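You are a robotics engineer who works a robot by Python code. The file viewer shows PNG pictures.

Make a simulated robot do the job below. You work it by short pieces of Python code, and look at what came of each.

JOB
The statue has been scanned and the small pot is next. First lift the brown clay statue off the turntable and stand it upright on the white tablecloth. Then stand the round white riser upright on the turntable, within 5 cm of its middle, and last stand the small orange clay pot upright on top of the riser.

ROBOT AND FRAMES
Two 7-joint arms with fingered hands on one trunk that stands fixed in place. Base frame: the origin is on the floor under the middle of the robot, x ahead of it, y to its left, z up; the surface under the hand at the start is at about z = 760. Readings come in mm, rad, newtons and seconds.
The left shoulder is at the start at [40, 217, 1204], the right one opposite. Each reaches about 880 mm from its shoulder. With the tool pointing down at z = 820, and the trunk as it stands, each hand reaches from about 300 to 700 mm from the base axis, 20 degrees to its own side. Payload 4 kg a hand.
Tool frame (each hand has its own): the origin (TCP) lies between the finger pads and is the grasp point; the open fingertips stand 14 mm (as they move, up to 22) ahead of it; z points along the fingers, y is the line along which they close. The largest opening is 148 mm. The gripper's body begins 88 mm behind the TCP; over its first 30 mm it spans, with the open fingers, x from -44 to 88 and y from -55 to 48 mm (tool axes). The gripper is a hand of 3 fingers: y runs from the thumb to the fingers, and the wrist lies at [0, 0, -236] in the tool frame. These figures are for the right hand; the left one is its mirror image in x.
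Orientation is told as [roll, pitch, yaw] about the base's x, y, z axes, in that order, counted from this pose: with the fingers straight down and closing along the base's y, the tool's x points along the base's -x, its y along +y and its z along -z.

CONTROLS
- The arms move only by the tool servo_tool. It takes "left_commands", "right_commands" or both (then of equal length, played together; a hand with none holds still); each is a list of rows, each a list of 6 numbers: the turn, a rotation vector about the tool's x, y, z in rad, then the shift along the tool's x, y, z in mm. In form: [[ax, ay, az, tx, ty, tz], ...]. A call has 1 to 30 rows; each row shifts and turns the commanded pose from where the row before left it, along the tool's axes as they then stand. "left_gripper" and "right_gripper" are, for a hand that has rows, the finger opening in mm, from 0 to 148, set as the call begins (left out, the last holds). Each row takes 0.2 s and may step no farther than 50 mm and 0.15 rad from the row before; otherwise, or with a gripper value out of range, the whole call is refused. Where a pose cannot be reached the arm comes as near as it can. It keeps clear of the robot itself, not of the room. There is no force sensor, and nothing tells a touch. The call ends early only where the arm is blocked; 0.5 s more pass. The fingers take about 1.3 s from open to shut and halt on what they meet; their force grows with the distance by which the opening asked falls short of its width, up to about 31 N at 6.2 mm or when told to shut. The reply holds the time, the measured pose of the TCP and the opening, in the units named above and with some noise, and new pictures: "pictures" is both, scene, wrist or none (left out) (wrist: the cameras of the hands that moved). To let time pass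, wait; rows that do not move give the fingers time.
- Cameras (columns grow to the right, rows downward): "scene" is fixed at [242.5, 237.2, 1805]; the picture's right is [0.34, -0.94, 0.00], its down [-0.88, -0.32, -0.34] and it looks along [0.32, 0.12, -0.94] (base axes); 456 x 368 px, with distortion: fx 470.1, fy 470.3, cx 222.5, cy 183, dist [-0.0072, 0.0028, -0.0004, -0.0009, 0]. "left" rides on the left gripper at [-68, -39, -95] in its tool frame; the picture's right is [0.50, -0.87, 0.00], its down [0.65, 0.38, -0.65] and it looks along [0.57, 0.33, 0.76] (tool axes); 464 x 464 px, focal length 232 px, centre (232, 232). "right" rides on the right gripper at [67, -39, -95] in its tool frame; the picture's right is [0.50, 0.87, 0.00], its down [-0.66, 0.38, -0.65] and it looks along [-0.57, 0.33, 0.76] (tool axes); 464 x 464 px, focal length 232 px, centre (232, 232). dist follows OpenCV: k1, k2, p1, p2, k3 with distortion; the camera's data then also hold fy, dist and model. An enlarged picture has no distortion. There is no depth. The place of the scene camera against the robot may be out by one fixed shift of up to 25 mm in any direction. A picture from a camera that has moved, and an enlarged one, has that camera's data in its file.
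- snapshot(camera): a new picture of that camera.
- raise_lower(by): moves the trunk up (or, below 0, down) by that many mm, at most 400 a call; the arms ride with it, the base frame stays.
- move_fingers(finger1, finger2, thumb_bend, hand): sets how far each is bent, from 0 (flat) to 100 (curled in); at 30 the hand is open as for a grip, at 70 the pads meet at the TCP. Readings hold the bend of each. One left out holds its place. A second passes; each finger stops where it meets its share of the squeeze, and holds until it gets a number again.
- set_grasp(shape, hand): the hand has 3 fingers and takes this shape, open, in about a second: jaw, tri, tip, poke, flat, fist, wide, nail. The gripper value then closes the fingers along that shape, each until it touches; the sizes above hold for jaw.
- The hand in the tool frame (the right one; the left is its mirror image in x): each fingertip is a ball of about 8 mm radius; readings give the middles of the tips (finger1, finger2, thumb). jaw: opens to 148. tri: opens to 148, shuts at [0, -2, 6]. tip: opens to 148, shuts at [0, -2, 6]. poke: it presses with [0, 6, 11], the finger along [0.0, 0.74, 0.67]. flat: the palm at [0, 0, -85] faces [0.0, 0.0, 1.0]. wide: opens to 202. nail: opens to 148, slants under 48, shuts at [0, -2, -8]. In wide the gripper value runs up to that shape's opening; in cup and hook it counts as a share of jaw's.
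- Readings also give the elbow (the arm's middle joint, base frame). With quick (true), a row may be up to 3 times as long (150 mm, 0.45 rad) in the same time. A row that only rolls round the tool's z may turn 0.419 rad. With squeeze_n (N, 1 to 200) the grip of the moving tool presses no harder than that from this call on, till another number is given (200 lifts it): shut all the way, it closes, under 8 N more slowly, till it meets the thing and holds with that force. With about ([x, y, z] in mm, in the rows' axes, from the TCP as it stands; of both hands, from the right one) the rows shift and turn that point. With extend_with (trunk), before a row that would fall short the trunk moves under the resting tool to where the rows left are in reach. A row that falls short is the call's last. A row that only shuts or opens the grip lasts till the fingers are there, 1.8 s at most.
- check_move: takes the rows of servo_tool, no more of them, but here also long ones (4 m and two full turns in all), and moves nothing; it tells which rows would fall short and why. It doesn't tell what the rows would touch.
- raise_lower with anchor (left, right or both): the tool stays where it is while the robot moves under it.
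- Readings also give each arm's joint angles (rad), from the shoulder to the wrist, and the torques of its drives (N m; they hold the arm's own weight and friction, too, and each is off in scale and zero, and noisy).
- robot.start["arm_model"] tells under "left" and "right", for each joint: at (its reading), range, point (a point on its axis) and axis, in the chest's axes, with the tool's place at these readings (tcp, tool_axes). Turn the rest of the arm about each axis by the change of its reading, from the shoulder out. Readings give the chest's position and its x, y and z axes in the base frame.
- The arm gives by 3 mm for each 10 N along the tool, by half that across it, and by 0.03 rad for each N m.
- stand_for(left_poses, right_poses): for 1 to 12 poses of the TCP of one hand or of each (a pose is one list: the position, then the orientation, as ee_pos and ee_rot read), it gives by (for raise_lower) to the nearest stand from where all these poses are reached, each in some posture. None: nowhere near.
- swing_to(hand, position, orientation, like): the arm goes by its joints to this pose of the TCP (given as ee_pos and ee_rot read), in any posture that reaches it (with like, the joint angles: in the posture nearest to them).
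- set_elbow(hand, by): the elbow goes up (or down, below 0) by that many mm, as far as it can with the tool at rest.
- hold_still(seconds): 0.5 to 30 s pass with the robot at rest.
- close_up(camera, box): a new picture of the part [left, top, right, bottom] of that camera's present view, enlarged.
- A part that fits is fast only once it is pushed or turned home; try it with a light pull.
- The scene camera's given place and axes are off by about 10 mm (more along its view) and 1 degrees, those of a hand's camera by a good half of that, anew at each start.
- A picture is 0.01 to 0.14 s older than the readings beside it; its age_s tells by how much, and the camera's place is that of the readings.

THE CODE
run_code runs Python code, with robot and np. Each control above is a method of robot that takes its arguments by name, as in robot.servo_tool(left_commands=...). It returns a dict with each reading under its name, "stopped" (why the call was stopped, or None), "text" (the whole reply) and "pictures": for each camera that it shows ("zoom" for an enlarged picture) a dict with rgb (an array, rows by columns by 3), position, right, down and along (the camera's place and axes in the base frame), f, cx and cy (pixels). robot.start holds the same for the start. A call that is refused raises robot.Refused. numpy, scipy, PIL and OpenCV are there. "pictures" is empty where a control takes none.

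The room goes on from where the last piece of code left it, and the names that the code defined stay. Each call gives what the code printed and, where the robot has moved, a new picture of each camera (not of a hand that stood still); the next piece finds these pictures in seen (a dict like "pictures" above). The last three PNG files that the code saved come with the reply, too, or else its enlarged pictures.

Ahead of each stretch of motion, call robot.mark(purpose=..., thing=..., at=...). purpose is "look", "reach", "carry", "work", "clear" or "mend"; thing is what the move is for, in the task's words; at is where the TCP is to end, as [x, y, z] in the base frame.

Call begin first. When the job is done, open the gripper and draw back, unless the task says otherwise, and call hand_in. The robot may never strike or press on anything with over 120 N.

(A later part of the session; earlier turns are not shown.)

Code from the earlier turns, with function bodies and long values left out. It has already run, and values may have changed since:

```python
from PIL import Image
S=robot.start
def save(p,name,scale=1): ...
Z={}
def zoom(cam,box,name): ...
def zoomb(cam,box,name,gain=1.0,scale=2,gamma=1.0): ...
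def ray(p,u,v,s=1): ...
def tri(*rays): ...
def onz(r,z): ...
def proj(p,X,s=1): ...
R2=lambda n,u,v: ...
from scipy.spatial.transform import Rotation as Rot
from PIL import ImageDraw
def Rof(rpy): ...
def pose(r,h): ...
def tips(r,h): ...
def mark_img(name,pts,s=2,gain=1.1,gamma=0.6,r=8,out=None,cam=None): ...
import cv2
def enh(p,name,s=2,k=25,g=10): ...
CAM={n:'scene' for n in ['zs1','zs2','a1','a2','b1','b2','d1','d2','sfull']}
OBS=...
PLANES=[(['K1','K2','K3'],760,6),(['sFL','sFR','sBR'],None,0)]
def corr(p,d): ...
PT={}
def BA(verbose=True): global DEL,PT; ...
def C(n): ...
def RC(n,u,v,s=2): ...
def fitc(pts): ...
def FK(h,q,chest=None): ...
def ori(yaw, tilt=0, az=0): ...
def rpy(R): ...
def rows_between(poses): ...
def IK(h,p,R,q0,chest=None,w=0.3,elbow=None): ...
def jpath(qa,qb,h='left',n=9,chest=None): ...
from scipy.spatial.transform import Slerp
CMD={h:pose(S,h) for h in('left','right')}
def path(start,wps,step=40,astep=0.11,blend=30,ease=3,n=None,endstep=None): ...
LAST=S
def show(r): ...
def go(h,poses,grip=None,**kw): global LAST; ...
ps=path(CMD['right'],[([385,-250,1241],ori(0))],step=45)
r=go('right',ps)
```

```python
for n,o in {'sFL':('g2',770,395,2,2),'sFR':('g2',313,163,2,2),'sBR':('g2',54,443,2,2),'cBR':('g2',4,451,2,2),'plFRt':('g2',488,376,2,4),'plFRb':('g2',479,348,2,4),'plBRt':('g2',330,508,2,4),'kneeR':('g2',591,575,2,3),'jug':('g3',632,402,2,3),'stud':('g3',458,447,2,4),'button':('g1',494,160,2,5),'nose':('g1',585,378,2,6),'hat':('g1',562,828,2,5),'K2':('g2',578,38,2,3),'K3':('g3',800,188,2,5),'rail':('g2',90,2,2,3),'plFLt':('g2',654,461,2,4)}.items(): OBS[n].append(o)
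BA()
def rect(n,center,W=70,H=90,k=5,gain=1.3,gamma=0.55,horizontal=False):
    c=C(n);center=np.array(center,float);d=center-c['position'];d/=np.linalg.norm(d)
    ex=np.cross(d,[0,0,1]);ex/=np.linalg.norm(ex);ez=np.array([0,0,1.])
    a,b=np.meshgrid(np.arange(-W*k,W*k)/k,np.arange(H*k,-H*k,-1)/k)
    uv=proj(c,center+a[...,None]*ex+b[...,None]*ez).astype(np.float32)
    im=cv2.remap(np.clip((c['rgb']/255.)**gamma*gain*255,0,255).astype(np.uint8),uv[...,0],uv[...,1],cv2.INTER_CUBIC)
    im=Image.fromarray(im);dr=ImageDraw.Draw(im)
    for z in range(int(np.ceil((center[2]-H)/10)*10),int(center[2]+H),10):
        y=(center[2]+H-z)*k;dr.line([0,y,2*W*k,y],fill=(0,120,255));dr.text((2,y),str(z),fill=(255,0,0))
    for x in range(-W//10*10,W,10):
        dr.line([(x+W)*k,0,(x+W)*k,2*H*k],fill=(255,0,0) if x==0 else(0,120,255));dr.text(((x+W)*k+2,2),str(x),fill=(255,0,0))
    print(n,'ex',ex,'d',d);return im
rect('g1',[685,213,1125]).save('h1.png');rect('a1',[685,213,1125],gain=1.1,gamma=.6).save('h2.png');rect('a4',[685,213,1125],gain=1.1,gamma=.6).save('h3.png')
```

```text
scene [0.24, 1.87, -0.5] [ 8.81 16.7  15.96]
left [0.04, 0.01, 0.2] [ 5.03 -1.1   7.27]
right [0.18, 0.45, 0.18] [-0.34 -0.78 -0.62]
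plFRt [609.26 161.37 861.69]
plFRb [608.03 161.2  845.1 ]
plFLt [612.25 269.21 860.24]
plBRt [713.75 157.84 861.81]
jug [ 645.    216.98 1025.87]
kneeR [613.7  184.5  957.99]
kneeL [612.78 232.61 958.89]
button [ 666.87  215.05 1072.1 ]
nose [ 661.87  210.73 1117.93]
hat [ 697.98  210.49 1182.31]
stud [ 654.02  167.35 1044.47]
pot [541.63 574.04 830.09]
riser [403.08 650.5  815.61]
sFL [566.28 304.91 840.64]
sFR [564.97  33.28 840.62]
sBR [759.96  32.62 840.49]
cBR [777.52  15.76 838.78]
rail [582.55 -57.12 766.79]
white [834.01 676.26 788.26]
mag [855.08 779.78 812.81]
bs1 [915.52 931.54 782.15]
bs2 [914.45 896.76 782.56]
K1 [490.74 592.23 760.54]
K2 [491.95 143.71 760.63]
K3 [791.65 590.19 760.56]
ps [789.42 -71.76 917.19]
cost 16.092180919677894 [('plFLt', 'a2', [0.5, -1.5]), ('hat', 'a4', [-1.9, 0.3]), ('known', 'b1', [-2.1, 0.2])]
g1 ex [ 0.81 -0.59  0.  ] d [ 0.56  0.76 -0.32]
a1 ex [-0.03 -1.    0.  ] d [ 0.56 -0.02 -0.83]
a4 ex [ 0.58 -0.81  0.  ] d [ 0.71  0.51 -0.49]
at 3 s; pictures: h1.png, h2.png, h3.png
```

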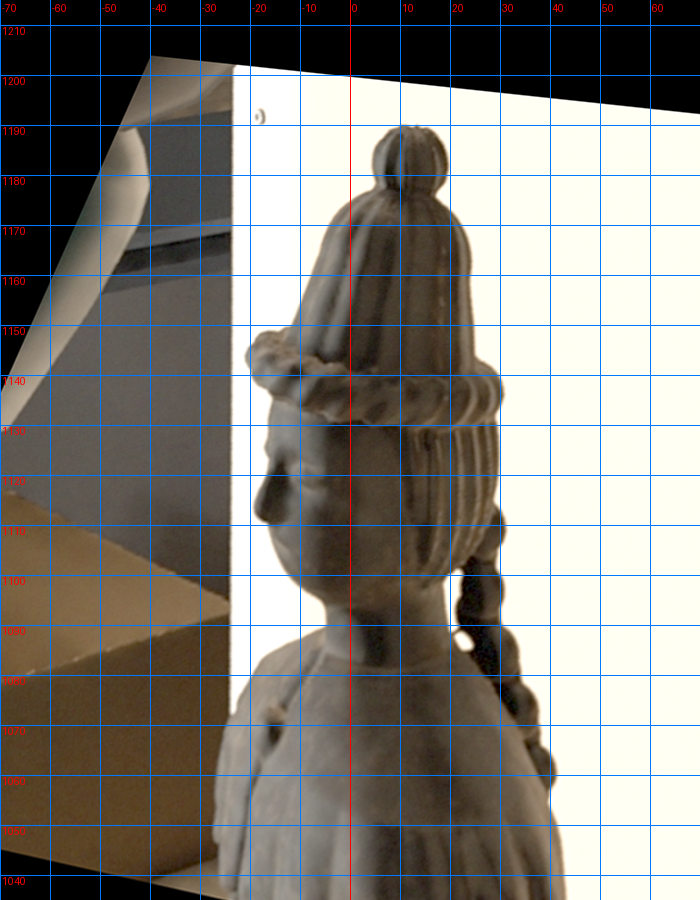

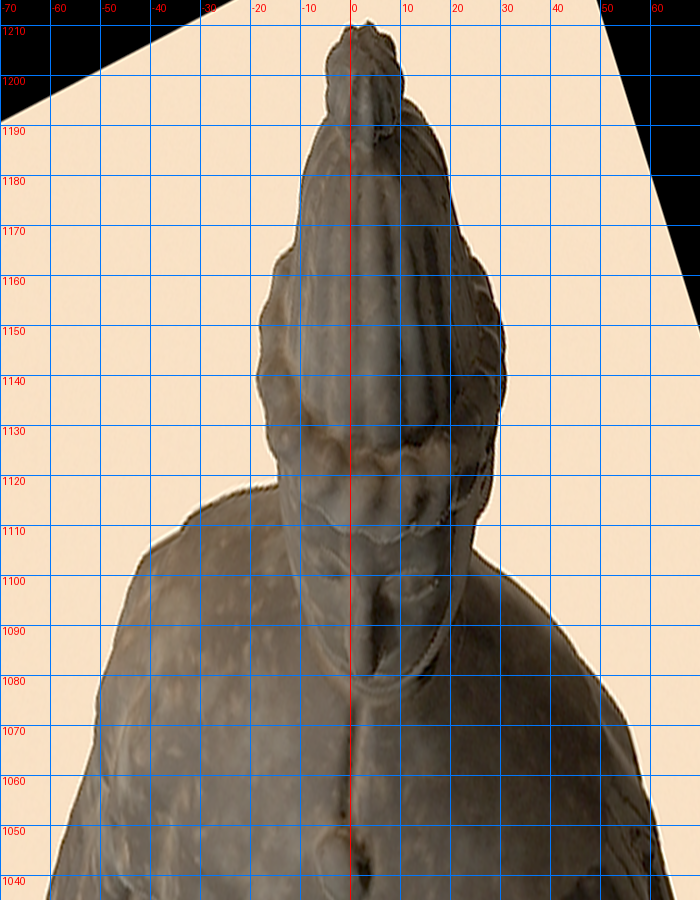

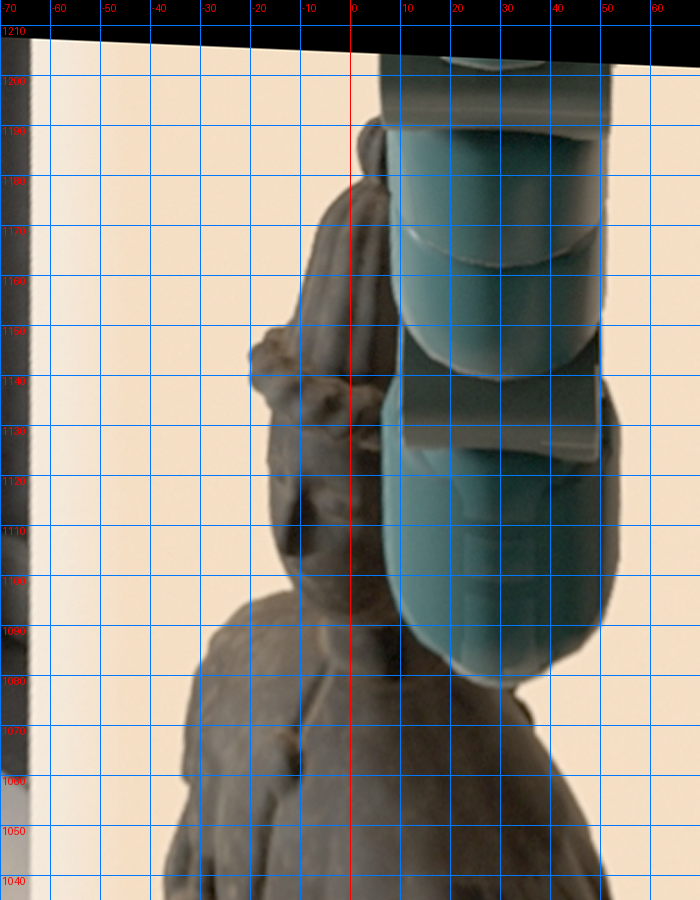

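```python
q0=np.array(LAST['left_joint angles'])
for pre,yaw,el in[([560,225,1180.],150,1330),([540,260,1180.],150,1380),([540,260,1180.],150,1300),([500,330,1180.],150,1380)]:
    q,e=IK('left',np.array(pre),ori(yaw,10),np.array([1.9,.6,-1.6,1.3,-2.1,2,0.8]),elbow=el,w=0.05)
    print(pre,yaw,q,e)
    for p_,R_,pts in jpath(q0,q): print('   ',p_.round(0),R_[:,2],pts[3].round(0))
print([ (q4,np.linalg.norm(FK('left',np.r_[q[:3],q4,q[4:]])[2][5]-FK('left',q)[2][1]).round(0)) for q4 in(.05,.2,.4,.6,.8,1)])
print([onz(RC('d2',u,v),1275)-[433.7,481.8,0] for u,v in[(710,515),(640,465)]])
```

```text
[560, 225, 1180.0] 150 [ 1.99  0.64 -1.58  1.46 -2.13  2.13  1.15] 7.647432248394048e-06
    [ 430.  480. 1160.] [ 0. -0. -1.] [ 151.  492. 1419.]
    [ 377.  550. 1146.] [ 0.08 -0.1  -0.99] [  81.  538. 1375.]
    [ 351.  572. 1098.] [ 0.13 -0.24 -0.96] [  47.  568. 1306.]
    [ 362.  548. 1043.] [ 0.15 -0.38 -0.91] [  55.  581. 1233.]
    [ 404.  491. 1010.] [ 0.11 -0.48 -0.87] [ 102.  576. 1179.]
    [ 459.  416. 1012.] [ 0.05 -0.51 -0.86] [ 173.  555. 1159.]
    [ 507.  338. 1045.] [ 0.01 -0.44 -0.9 ] [ 247.  518. 1182.]
    [ 542.  272. 1103.] [ 0.04 -0.26 -0.97] [ 303.  468. 1243.]
    [ 560.  225. 1180.] [ 0.17 -0.   -0.98] [ 325.  409. 1330.]
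[540, 260, 1180.0] 150 [ 2.24  0.7  -1.98  1.55 -1.77  1.82  1.23] 1.8193807724559445e-05
    [ 430.  480. 1160.] [ 0. -0. -1.] [ 151.  492. 1419.]
    [ 375.  549. 1145.] [ 0.1  -0.12 -0.99] [  76.  537. 1377.]
    [ 349.  566. 1094.] [ 0.16 -0.27 -0.95] [  39.  567. 1309.]
    [ 364.  534. 1040.] [ 0.18 -0.43 -0.88] [  47.  581. 1237.]
    [ 408.  469. 1011.] [ 0.14 -0.54 -0.83] [  96.  578. 1188.]
    [ 459.  391. 1017.] [ 0.07 -0.57 -0.82] [ 167.  559. 1178.]
    [ 499.  320. 1052.] [ 0.02 -0.48 -0.88] [ 235.  527. 1213.]
    [ 525.  273. 1106.] [ 0.05 -0.28 -0.96] [ 278.  483. 1286.]
    [ 540.  260. 1180.] [ 0.17 -0.   -0.98] [ 280.  430. 1380.]
[540, 260, 1180.0] 150 [ 1.89  0.73 -1.39  1.55 -2.33  2.34  1.02] 1.0998466138435382e-05
    [ 430.  480. 1160.] [ 0. -0. -1.] [ 151.  492. 1419.]
    [ 376.  547. 1151.] [ 0.06 -0.08 -0.99] [  83.  535. 1379.]
    [ 345.  571. 1109.] [ 0.1  -0.19 -0.98] [  47.  565. 1315.]
    [ 349.  556. 1060.] [ 0.11 -0.32 -0.94] [  50.  580. 1246.]
    [ 383.  510. 1027.] [ 0.09 -0.41 -0.91] [  88.  579. 1191.]
    [ 432.  447. 1024.] [ 0.05 -0.43 -0.9 ] [ 151.  563. 1165.]
    [ 481.  377. 1052.] [ 0.02 -0.37 -0.93] [ 222.  533. 1176.]
    [ 519.  313. 1106.] [ 0.06 -0.22 -0.97] [ 282.  491. 1224.]
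    [ 540.  260. 1180.] [ 0.17 -0.   -0.98] [ 315.  438. 1300.]
[500, 330, 1180.0] 150 [ 2.39  0.87 -2.14  1.67 -1.74  1.81  1.14] 2.343989904265443e-05
    [ 430.  480. 1160.] [ 0. -0. -1.] [ 151.  492. 1419.]
    [ 371.  549. 1151.] [ 0.09 -0.1  -0.99] [  72.  534. 1384.]
    [ 339.  567. 1105.] [ 0.16 -0.24 -0.96] [  30.  563. 1321.]
    [ 348.  541. 1054.] [ 0.18 -0.4  -0.9 ] [  31.  579. 1254.]
    [ 386.  484. 1025.] [ 0.16 -0.5  -0.85] [  71.  581. 1206.]
    [ 431.  416. 1029.] [ 0.09 -0.53 -0.84] [ 132.  571. 1195.]
    [ 467.  358. 1060.] [ 0.05 -0.45 -0.89] [ 192.  549. 1226.]
    [ 491.  327. 1110.] [ 0.08 -0.27 -0.96] [ 229.  518. 1293.]
    [ 500.  330. 1180.] [ 0.17 -0.   -0.98] [ 225.  479. 1380.]
[(0.05, np.float64(644.0)), (0.2, np.float64(646.0)), (0.4, np.float64(642.0)), (0.6, np.float64(633.0)), (0.8, np.float64(617.0)), (1, np.float64(595.0))]
[array([  87.63,  -59.2 , 1275.  ]), array([  93.14,  -42.1 , 1275.  ])]
at 3 s; pictures: none, as the robot has not moved
```

```python
pre=np.array([510,320,1185.]);Rg=ori(150,10)
q,e=IK('left',pre,Rg,np.array([1.9,.6,-1.6,1.3,-2.1,2,0.8]),elbow=1335,w=0.05)
print(q,e,rpy(Rg))
robot.mark(purpose="reach",thing="brown clay statue",at=pre.tolist())
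try:
    r=robot.swing_to(hand='left',position=pre.tolist(),orientation=[float(x) for x in rpy(Rg)],like=[float(x) for x in q])
    CMD['left']=(pre,Rg);LAST=r;show(r);print(r['text'])
except robot.Refused as ex: print('refused',ex)
```

```text
[ 2.13  0.89 -1.73  1.63 -2.04  2.11  1.06] 1.1657394673794479e-05 [-0.09  0.15  2.61]
left [510.4, 321.2, 1185.2] [-0.09, 0.15, 2.613] open 147.7 cmd err [0.4 1.2 0.2] [ 0.13 -0.01  0.11]
right [382.0, -252.3, 1241.5] [0.001, 0.001, 0.0] open 147.9 cmd err [-3.  -2.3  0.5] [ 0.06  0.06 -0.  ]
q [2.129, 0.899, -1.707, 1.646, -2.056, 2.124, 1.068] tq [15.01, -5.08, 5.73, -1.43, -0.03, -0.13, -0.09] elbow [254.2, 484.4, 1335.9] bend [30.0, 30.0, 30.0] chest [4.3, 0.8, 1204.9] stopped None t 9.8
time: 9.8
left_ee_pos: [510.4, 321.2, 1185.2]
left_ee_rot: [-0.09, 0.15, 2.613]
left_opening: 147.7
left_shape: jaw
left_bend: [30.0, 30.0, 30.0]
left_fingertips: [[-70.8, 41.4, 6.2], [71.1, 40.8, 6.1], [-0.3, -81.9, 5.4]]
left_joint angles: [2.129, 0.899, -1.707, 1.646, -2.056, 2.124, 1.068]
left_joint torques: [15.01, -5.08, 5.73, -1.43, -0.03, -0.13, -0.09]
left_elbow: [254.2, 484.4, 1335.9]
right_ee_pos: [382.0, -252.3, 1241.5]
right_ee_rot: [0.001, 0.001, 0.0]
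right_opening: 147.9
right_shape: jaw
right_bend: [30.0, 30.0, 30.0]
right_fingertips: [[70.8, 40.6, 5.8], [-71.8, 40.8, 5.8], [-0.5, -81.9, 5.7]]
right_joint angles: [2.264, 0.853, -1.583, 1.871, -1.909, 2.447, 1.745]
right_joint torques: [10.38, -4.96, 6.5, -3.91, 0.34, -0.22, 0.37]
right_elbow: [242.8, -474.1, 1374.0]
trunk travel left (down, up): [-375.0, 131.0]
chest position: [4.3, 0.8, 1204.9]
chest axes: [[1.0, 0.0, -0.0039], [0.0, 1.0, -0.0002], [0.0039, 0.0002, 1.0]]
at 10 s; pictures: scene, left
```

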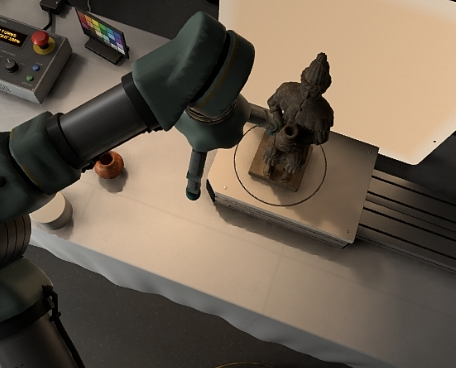

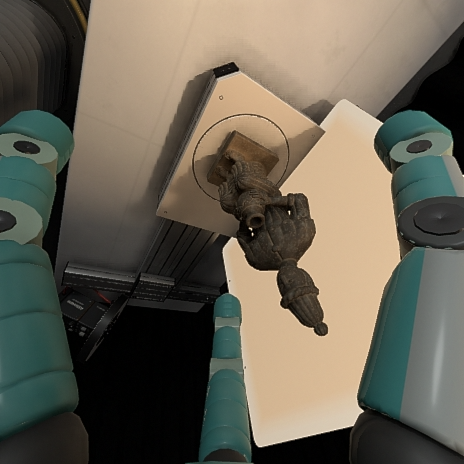

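```python
Z['L1']=seen['left'];CAM['L1']='left'
zoomb('left',[240,235,350,345],'i1',1.2,2,0.6);CAM['i1']='left'
zoomb('left',[150,55,335,240],'i2',1.1,2,0.7);CAM['i2']='left'
for n in['hat','nose','button','stud','jug']:print(n,proj(C('i1'),PT[n],2))
for n in['sFL','sFR','sBR','cBR','plFRt','plFLt','kneeR','kneeL','jug','K2','rail']:print(n,proj(C('i2'),PT[n],2))
print(proj(C('L1'),PT['ps'],1))
r=robot.snapshot(camera='right');Z['R2']=r['pictures']['right'];CAM['R2']='right'
mark_img(None,tips(LAST,'left'),cam=C('R2'),out='i3')
```

```text
i1 {'f': 977.3, 'cx': -33.7, 'cy': -12.7, 'rgb': (464, 464, 3)}
i2 {'f': 581.1, 'cx': 205.7, 'cy': 443.9, 'rgb': (464, 464, 3)}
hat [670.42 835.87]
nose [329.18 385.47]
button [287.14 140.57]
stud [ 38.47 168.  ]
jug [125.36 -94.26]
sFL [359.32 223.6 ]
sFR [ 79.2  795.42]
sBR [432.96 902.68]
cBR [443.62 928.17]
plFRt [290.43 640.14]
plFLt [430.98 405.67]
kneeR [354.92 750.27]
kneeL [424.63 640.86]
jug [526.22 847.06]
K2 [  7.74 443.28]
rail [ 61.24 832.29]
[230.58 281.47]
at 10 s; pictures: i1.png, i2.png, i3.png
```

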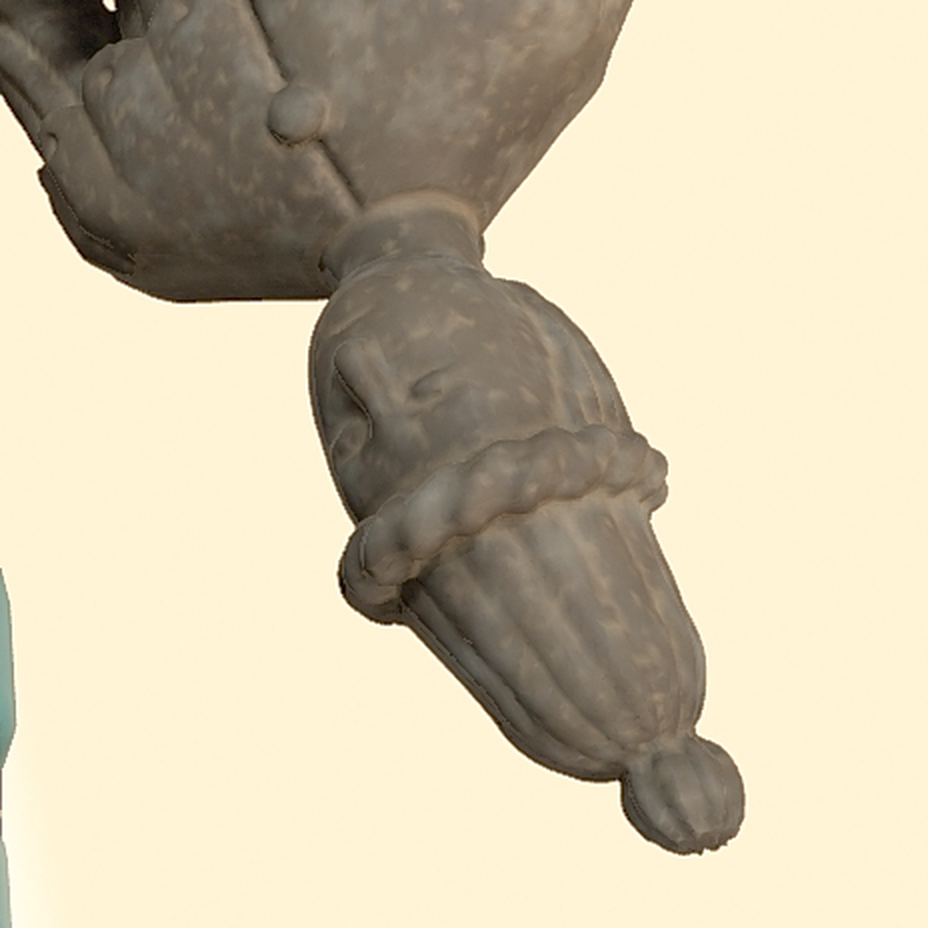

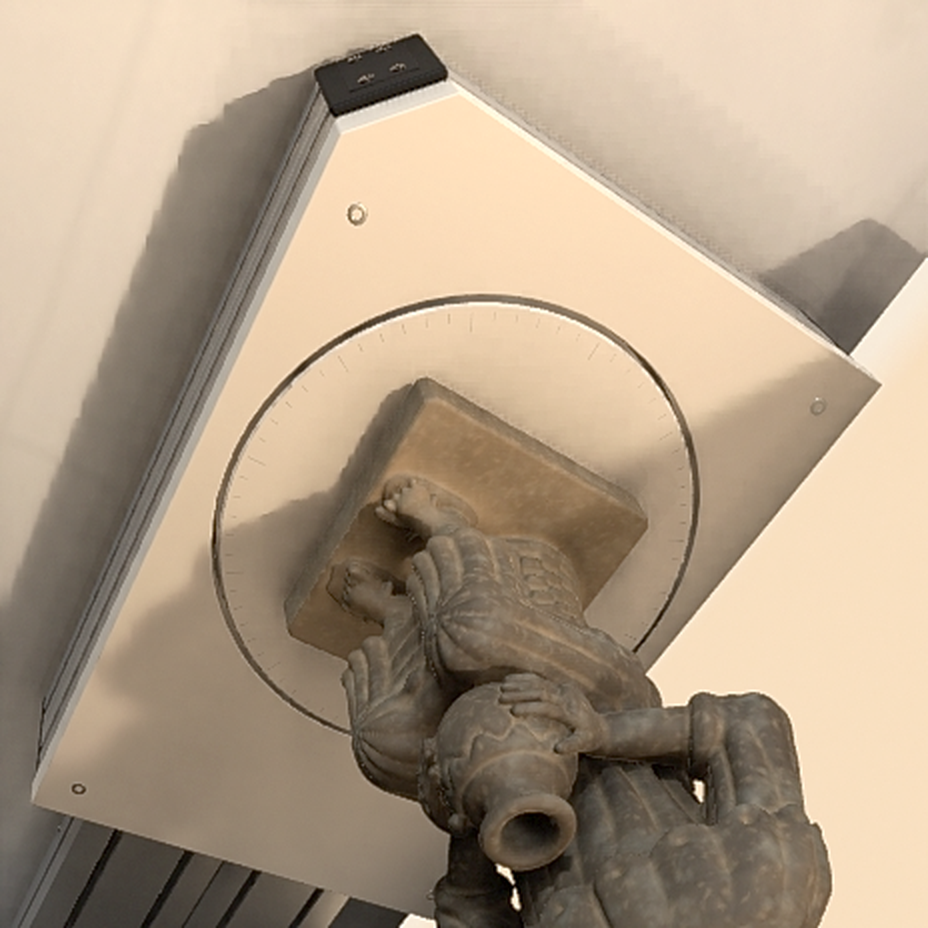

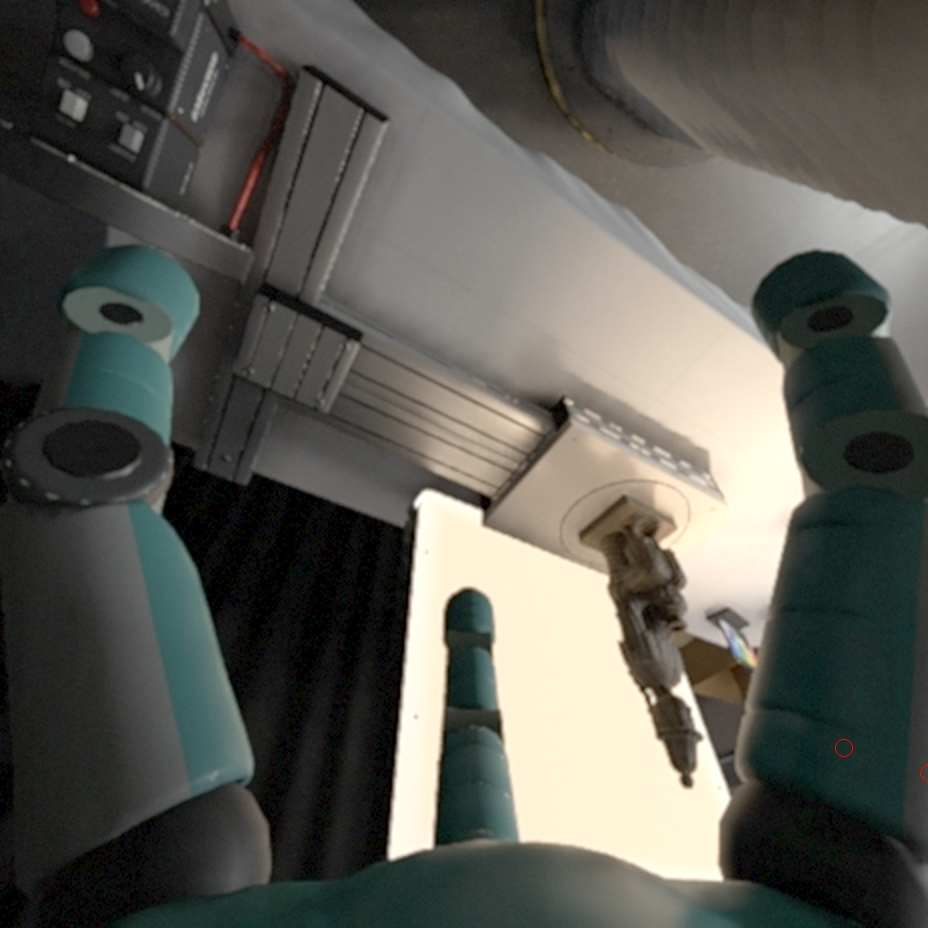

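```python
for n,o in {'sFL':('i2',357,214,2,1.5),'sFR':('i2',78,789,2,1.5),'plFRt':('i2',290,633,2,4),'plFLt':('i2',429,397,2,4),'kneeR':('i2',355,738,2,4),'kneeL':('i2',426,628,2,4),'jug':('i2',528,831,2,3),'rail':('i2',60,828,2,2),'button':('i1',297,113,2,4),'nose':('i1',345,352,2,6),'hat':('i1',683,795,2,5),'stud':('i1',50,143,2,5)}.items(): OBS[n].append(o)
OBS['sBL']=[('i2',818,406,2,1.5),('d1',232,79,2,1.5)];OBS['cBL']=[('i2',881,383,2,2),('d1',210,41,2,2)]
PLANES[1]=(['sFL','sFR','sBR','sBL'],None,0)
OBS['hat']=[o for o in OBS['hat'] if o[0]!='a4']
BA()
print('turntable',fitc([onz(RC('i2',u,v),PT['sFL'][2]-1) for u,v in[(215,560),(250,430),(350,331),(480,297),(620,345),(697,490),(660,620),(270,680),(340,730)]]))
c0=[688,208,1125]
rect('g1',c0).save('h1.png');rect('i1',c0,gain=1.1,gamma=.6).save('h2.png');rect('a1',c0,gain=1.1,gamma=.6).save('h3.png')
```

```text
scene [0.02, 1.86, -0.44] [ 8.12 13.96 16.41]
left [0.02, 0.14, 0.55] [3.1  0.61 6.74]
right [0.35, 0.48, 0.27] [-0.22 -0.91  0.66]
plFRt [608.68 161.69 859.49]
plFRb [607.44 161.58 842.62]
plFLt [611.74 269.58 857.99]
plBRt [713.35 158.14 859.01]
jug [ 645.25  217.64 1023.08]
kneeR [613.53 185.02 955.41]
kneeL [612.87 233.26 956.  ]
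button [ 667.56  215.77 1069.43]
nose [ 662.94  211.62 1115.19]
hat [ 699.2   210.91 1179.71]
stud [ 654.71  168.06 1041.58]
pot [541.18 575.09 827.65]
riser [402.21 651.27 815.32]
sFL [565.72 305.54 838.28]
sFR [564.09  33.49 838.38]
sBR [759.11  32.71 838.14]
cBR [776.87  15.79 836.  ]
rail [581.32 -57.02 764.89]
white [833.89 677.12 784.81]
mag [855.13 780.74 809.32]
bs1 [915.56 932.48 778.46]
bs2 [914.48 897.69 778.87]
K1 [489.77 593.12 758.33]
K2 [490.95 144.15 758.42]
K3 [790.74 590.27 758.27]
ps [789.2  -71.89 914.24]
sBL [762.27 331.4  838.34]
cBL [779.96 349.85 837.61]
cost 16.69828402534813 [('plFLt', 'a2', [0.7, -1.5]), ('known', 'b1', [-1.8, 0.3])]
turntable (array([665.39, 213.02]), np.float64(101.3), np.float64(1.1))
g1 ex [ 0.8 -0.6  0. ] d [ 0.57  0.76 -0.32]
i1 ex [-0.61 -0.79  0.  ] d [ 0.71 -0.55 -0.45]
a1 ex [-0.04 -1.    0.  ] d [ 0.56 -0.02 -0.83]
at 10 s; pictures: h1.png, h2.png, h3.png
```

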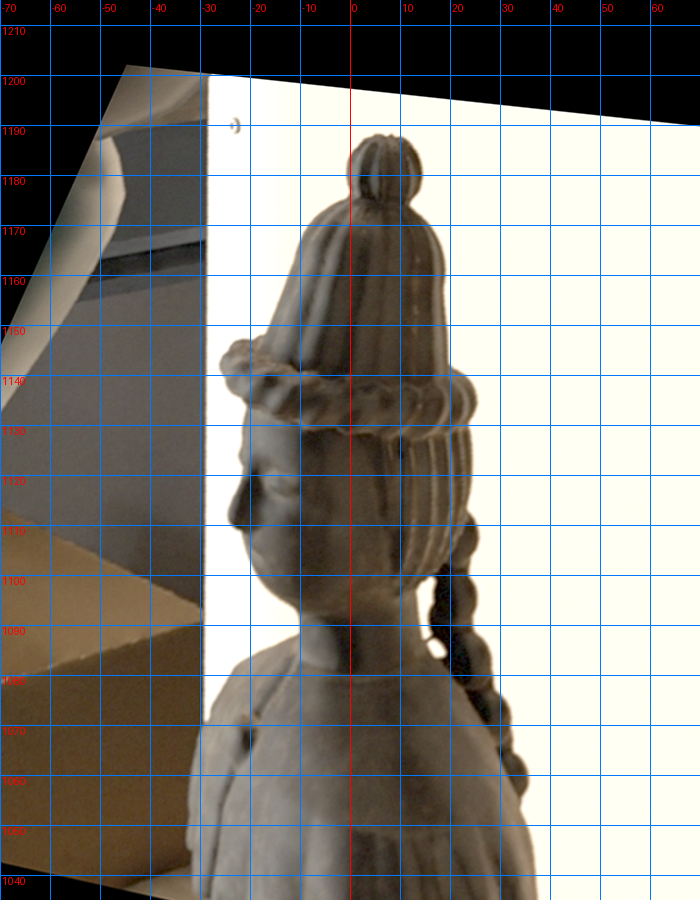

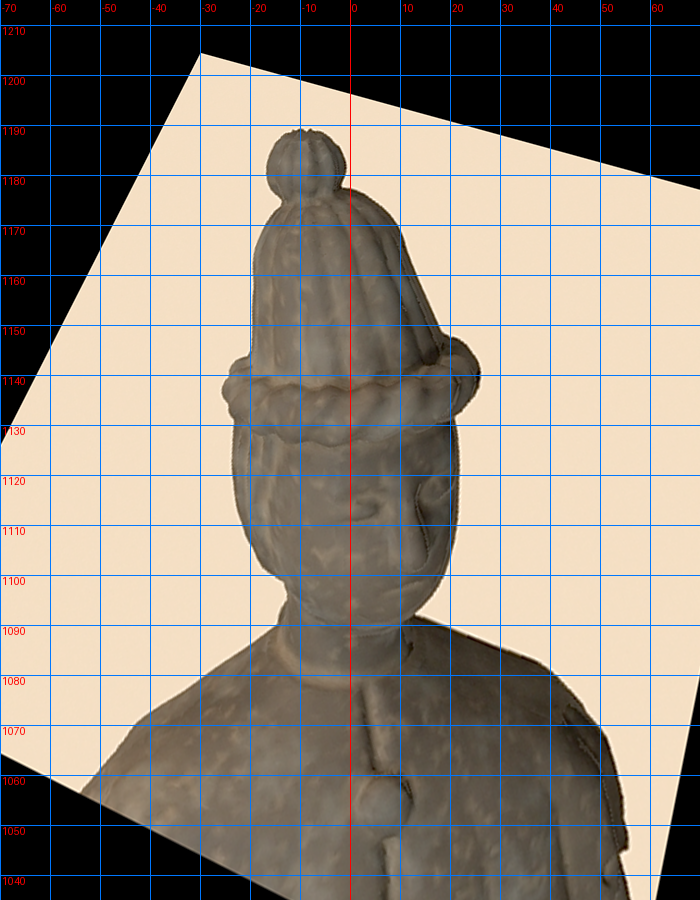

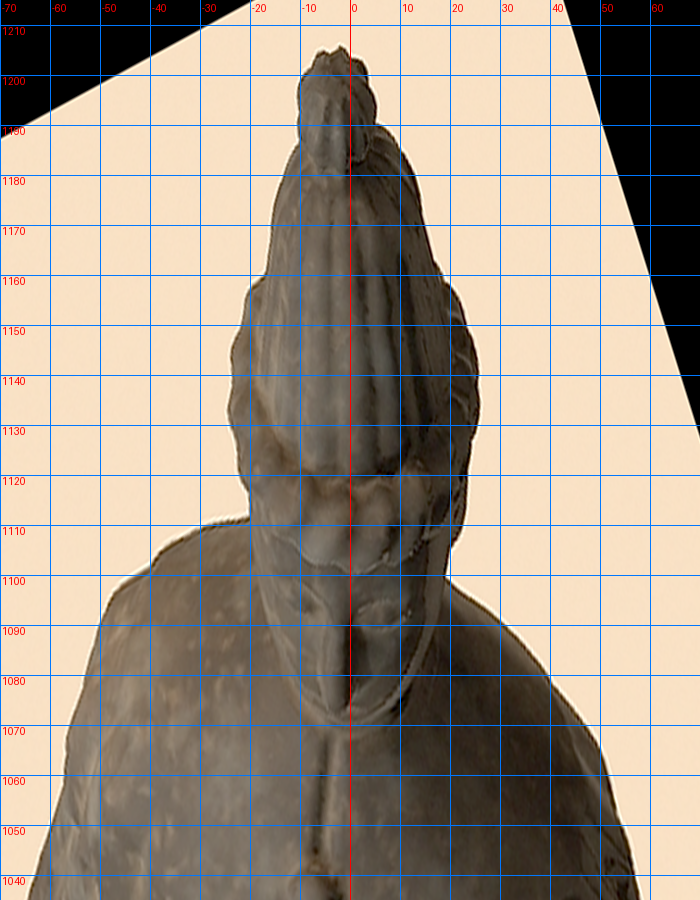

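```python
G=np.array([686,208,1115.])
ps=path(CMD['left'],[([600,212,1170],Rg),([668,208,1140],Rg),(G,Rg)],step=36,blend=25,ease=2,endstep=4)
print(np.array([p for p,_ in ps]).round(0))
c=robot.check_move(left_commands=rows_between(ps));print(c['text'])
if 'every row' in c['text']:
    robot.mark(purpose="reach",thing="brown clay statue",at=G.tolist())
    r=go('left',ps)
    zoomb('right',[296,322,374,400],'j1',1.3,2,0.55);CAM['j1']='right'
```

```text
[[ 510.  320. 1185.]
 [ 521.  307. 1183.]
 [ 544.  280. 1179.]
 [ 566.  253. 1176.]
 [ 589.  226. 1172.]
 [ 616.  212. 1163.]
 [ 648.  209. 1149.]
 [ 669.  208. 1134.]
 [ 681.  208. 1122.]
 [ 686.  208. 1115.]]
every row is in reach
left fingertips at the last pose, as now bent (base frame): [[606.0, 208.0, 1095.0], [727.0, 137.0, 1116.0], [727.0, 279.0, 1116.0]]
left [686.3, 209.0, 1114.3] [-0.09, 0.15, 2.613] open 147.7 cmd err [ 0.3  1.  -0.7] [ 0.13 -0.01  0.11]
right [382.1, -252.6, 1241.8] [0.001, 0.003, 0.0] open 147.9 cmd err [-2.9 -2.6  0.8] [ 0.06  0.17 -0.  ]
q [1.854, 0.33, -1.705, 0.803, -2.046, 1.906, 0.902] tq [21.95, -0.41, 4.31, -0.4, -0.01, -0.19, 0.01] elbow [381.3, 306.7, 1301.7] bend [30.0, 30.0, 30.0] chest [6.0, -1.0, 1203.6] stopped None t 13.0
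j1 {'f': 1378.3, 'cx': -380.7, 'cy': -535.4, 'rgb': (464, 464, 3)}
at 13 s; pictures: scene, left, j1.png
```

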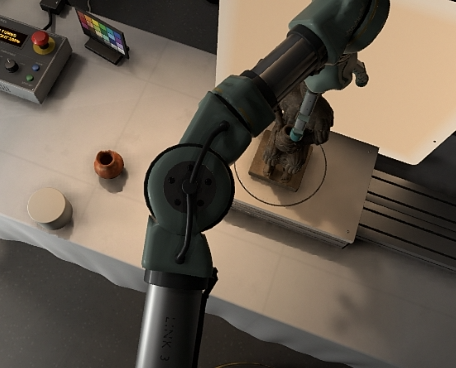

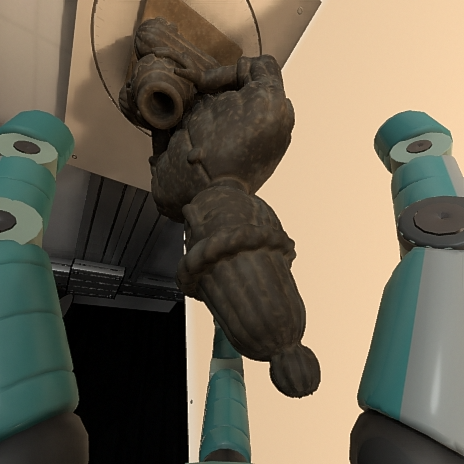

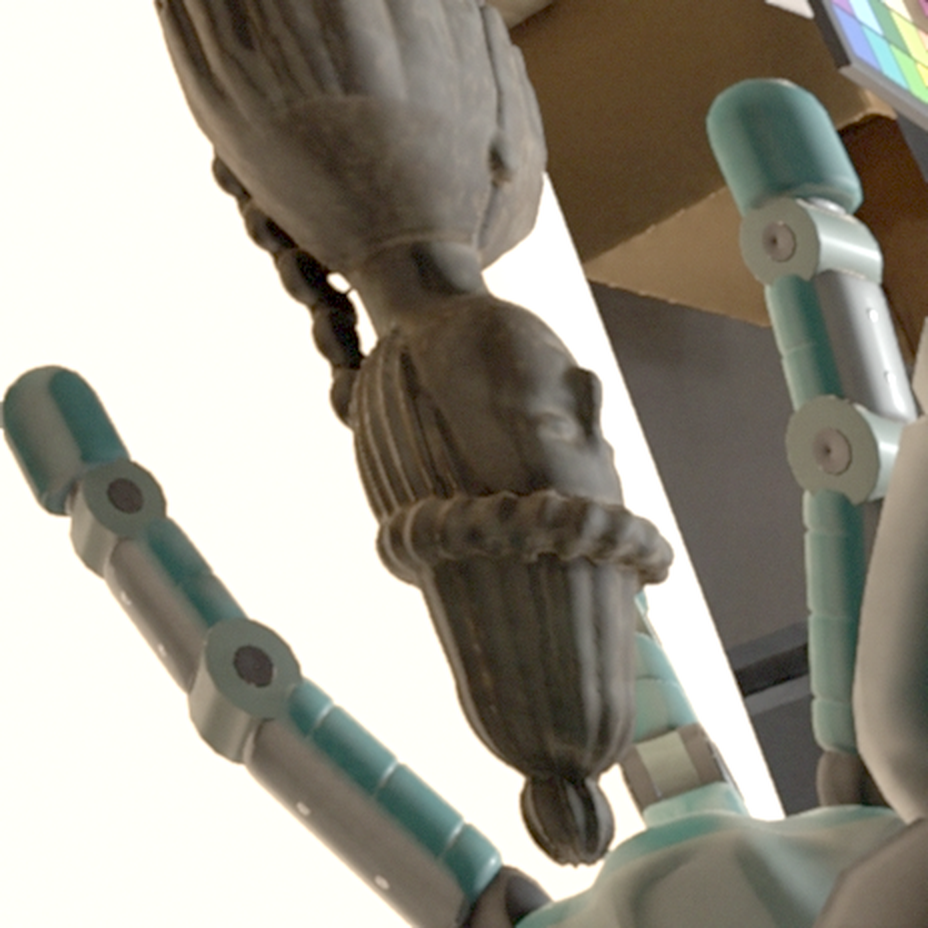

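```python
Z['L2']=seen['left'];CAM['L2']='left'
mark_img(None,list(tips(LAST,'left'))+[PT['hat']],cam=C('j1'),out='k1',gain=1.3,gamma=.55)
mark_img(None,[PT[n] for n in('hat','nose','button','jug','kneeL','sFR','sBL')],cam=C('L2'),out='k2',r=2)
TQ0=np.array(LAST['left_joint torques'])
```

```text
at 13 s; pictures: k1.png, k2.png
```

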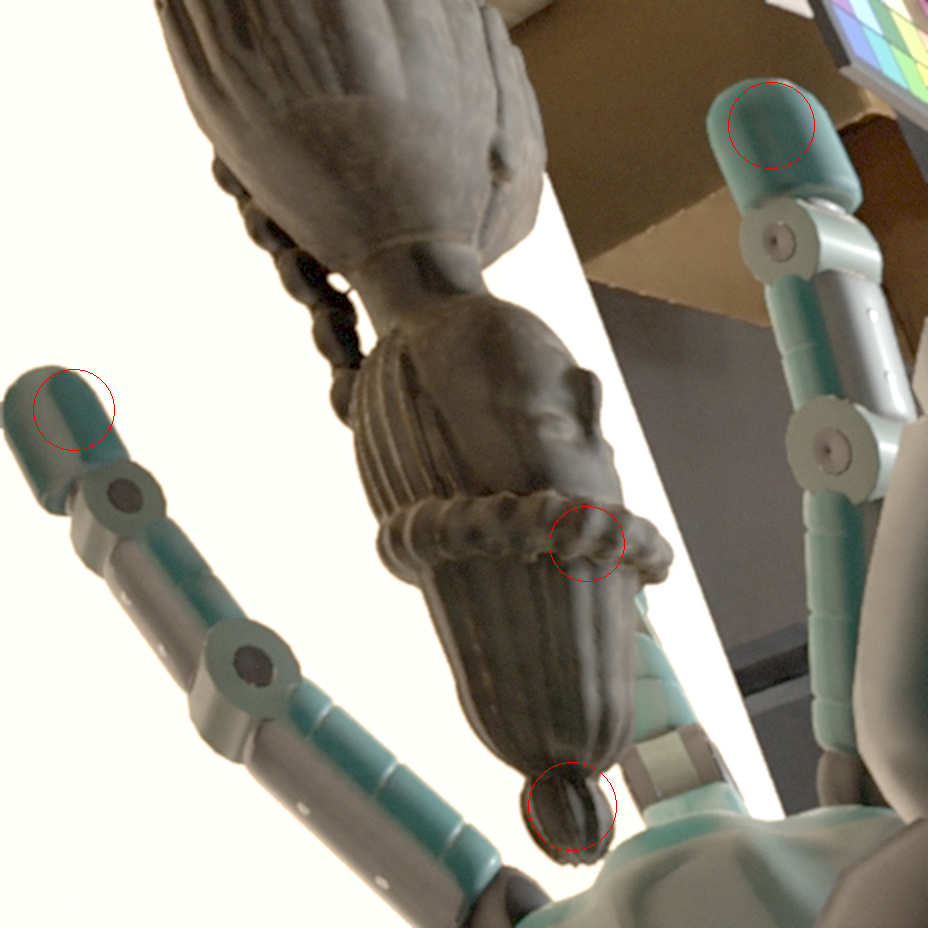

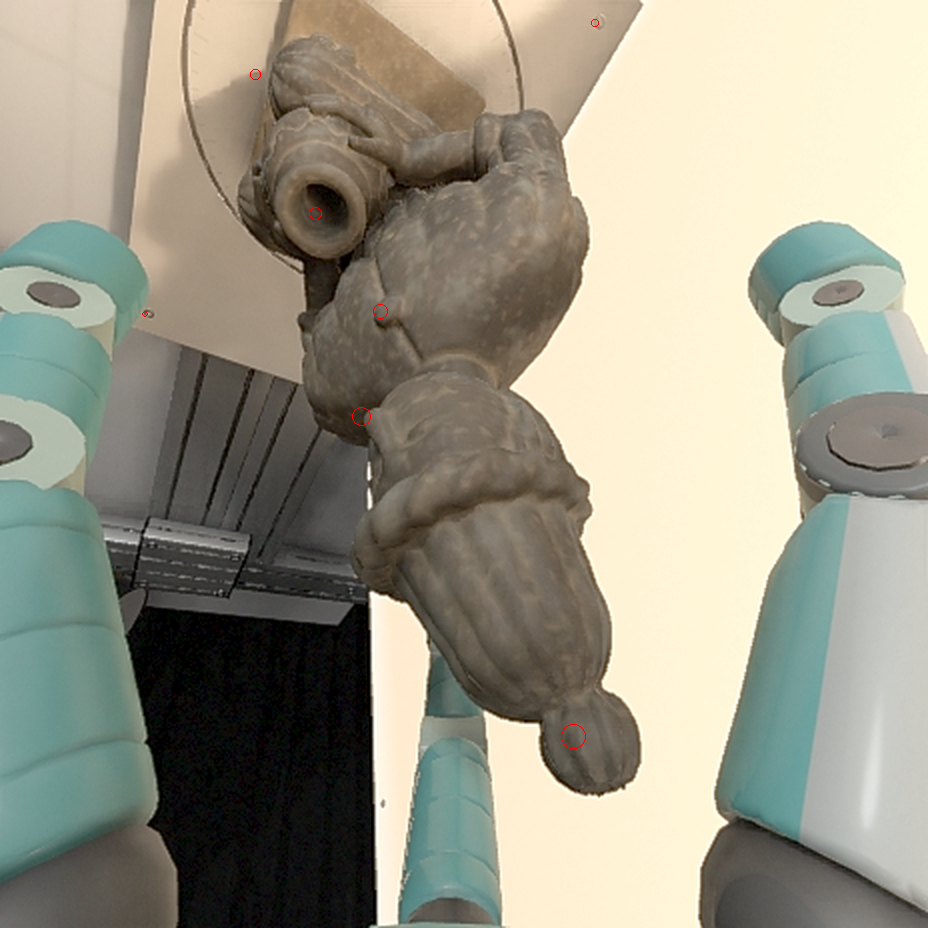

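```python
robot.mark(purpose="reach",thing="brown clay statue",at=G.tolist())
r=go('left',[CMD['left'],CMD['left']],grip=0)
print(r['left_fingertips'],tips(r,'left'))
zoomb('right',[296,322,374,400],'j2',1.3,2,0.55);CAM['j2']='right'
zoomb('right',[240,195,380,335],'j3',1.2,2,0.6);CAM['j3']='right'
```

```text
left [686.4, 210.1, 1112.5] [-0.089, 0.148, 2.615] open 36.1 cmd err [ 0.4  2.1 -2.5] [0.14 0.12 0.22]
right [382.5, -252.3, 1241.8] [0.001, 0.003, 0.0] open 147.9 cmd err [-2.5 -2.3  0.8] [ 0.06  0.17 -0.  ]
q [1.85, 0.333, -1.703, 0.81, -2.046, 1.902, 0.909] tq [25.82, -0.37, 5.97, -0.86, -0.32, -0.68, -0.03] elbow [381.6, 308.7, 1300.1] bend [62.0, 62.0, 60.0] chest [6.6, 0.7, 1204.6] stopped None t 18.3
[[-20.9, 11.6, 5.2], [21.1, 13.6, 4.7], [-0.1, -24.2, 5.1]] [[ 663.75  210.44 1103.28]
 [ 698.59  187.82 1109.79]
 [ 699.03  231.16 1109.59]]
j2 {'f': 1378.3, 'cx': -380.7, 'cy': -535.4, 'rgb': (464, 464, 3)}
j3 {'f': 767.9, 'cx': -26.5, 'cy': 122.6, 'rgb': (464, 464, 3)}
at 18 s; pictures: scene, left, j2.png, j3.png
```

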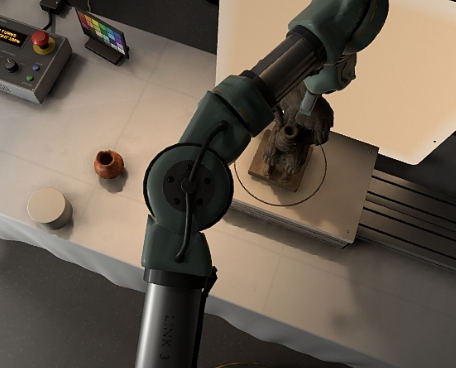

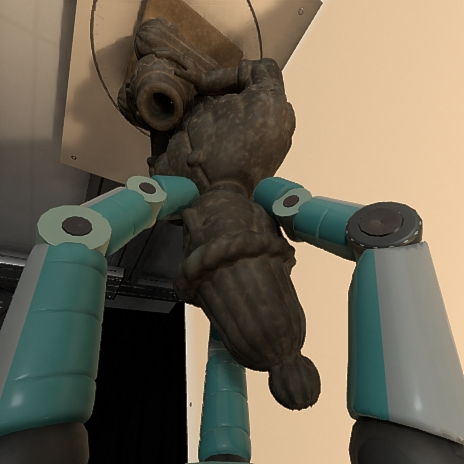

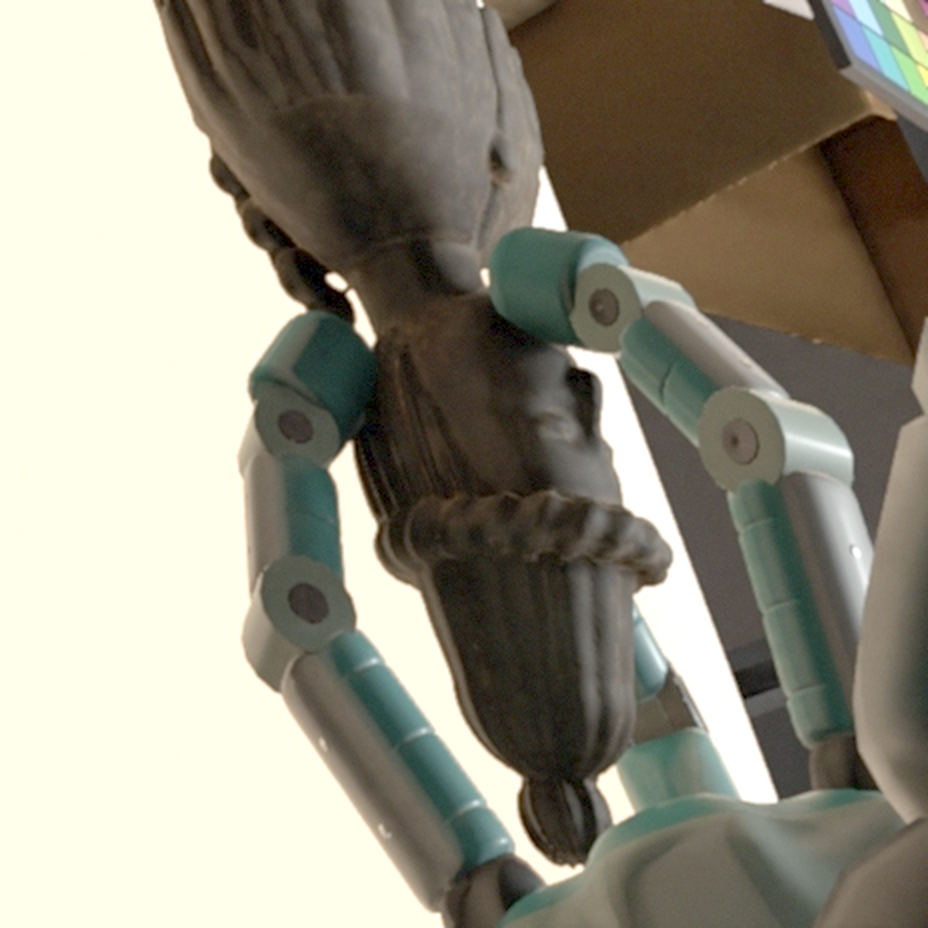

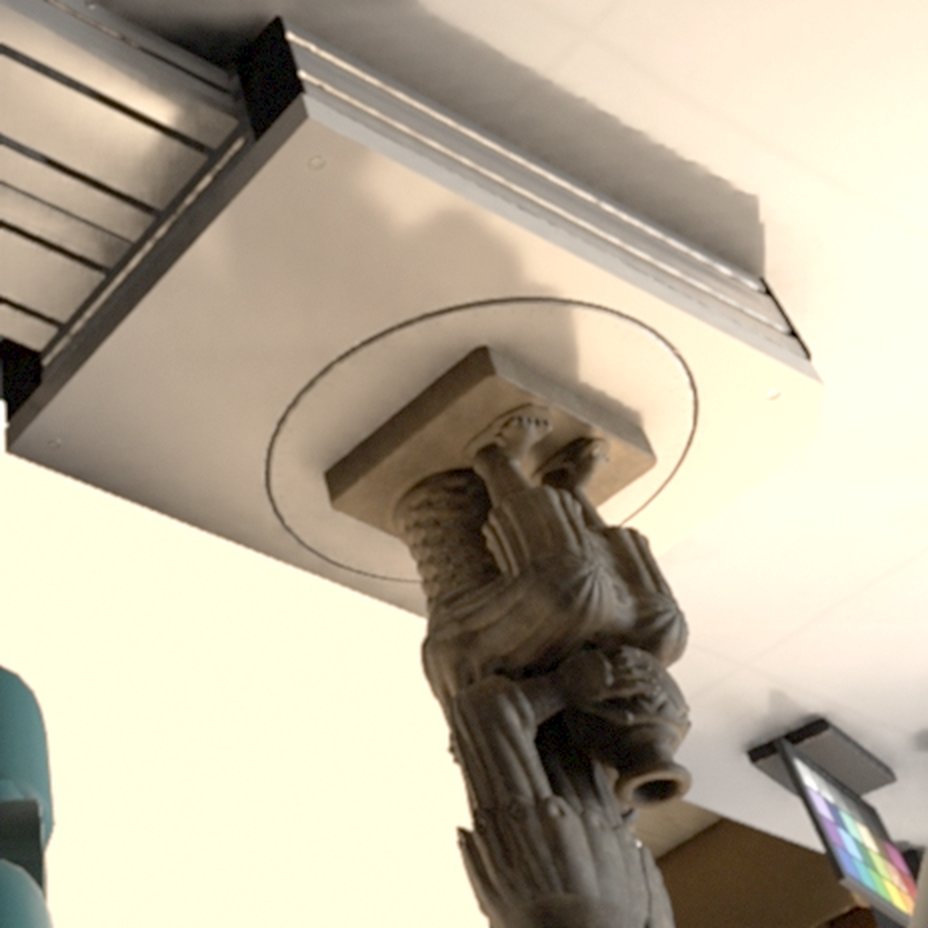

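```python
GR=LAST; Z['L3']=seen['left'];CAM['L3']='left'
up=np.array([680,208,1152.])
ps=path(CMD['left'],[([686,208,1135],Rg),(up,Rg)],step=9,blend=6,ease=2)
c=robot.check_move(left_commands=rows_between(ps));print(len(ps),c['text'])
if 'every row' in c['text']:
    robot.mark(purpose="carry",thing="brown clay statue",at=up.tolist())
    r=go('left',ps)
    print(r['left_fingertips'])
    zoomb('right',[240,195,440,410],'j4',1.2,2,0.6);CAM['j4']='right'
    zoomb('right',[296,332,374,410],'j5',1.3,2,0.55);CAM['j5']='right'
```

```text
7 every row is in reach
left fingertips at the last pose, as now bent (base frame): [[658.0, 208.0, 1143.0], [692.0, 186.0, 1149.0], [693.0, 229.0, 1149.0]]
left [679.2, 206.2, 1152.3] [-0.089, 0.151, 2.613] open 35.1 cmd err [-0.8 -1.8  0.3] [ 0.05 -0.03  0.1 ]
right [384.3, -250.8, 1241.6] [0.001, 0.003, 0.0] open 147.9 cmd err [-0.7 -0.8  0.6] [ 0.06  0.17 -0.  ]
q [1.925, 0.325, -1.723, 0.798, -2.035, 1.974, 0.867] tq [32.81, -1.36, 7.51, -2.41, -0.39, -0.72, -0.07] elbow [373.3, 303.9, 1326.5] bend [61.0, 62.0, 60.0] chest [8.9, 0.4, 1203.7] stopped None t 20.8
[[-21.8, 10.7, 6.2], [19.1, 14.6, 5.2], [-0.1, -24.2, 5.1]]
j4 {'f': 500.0, 'cx': -1.1, 'cy': 79.9, 'rgb': (464, 464, 3)}
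j5 {'f': 1378.3, 'cx': -380.7, 'cy': -594.9, 'rgb': (464, 464, 3)}
at 21 s; pictures: scene, left, j4.png, j5.png
```

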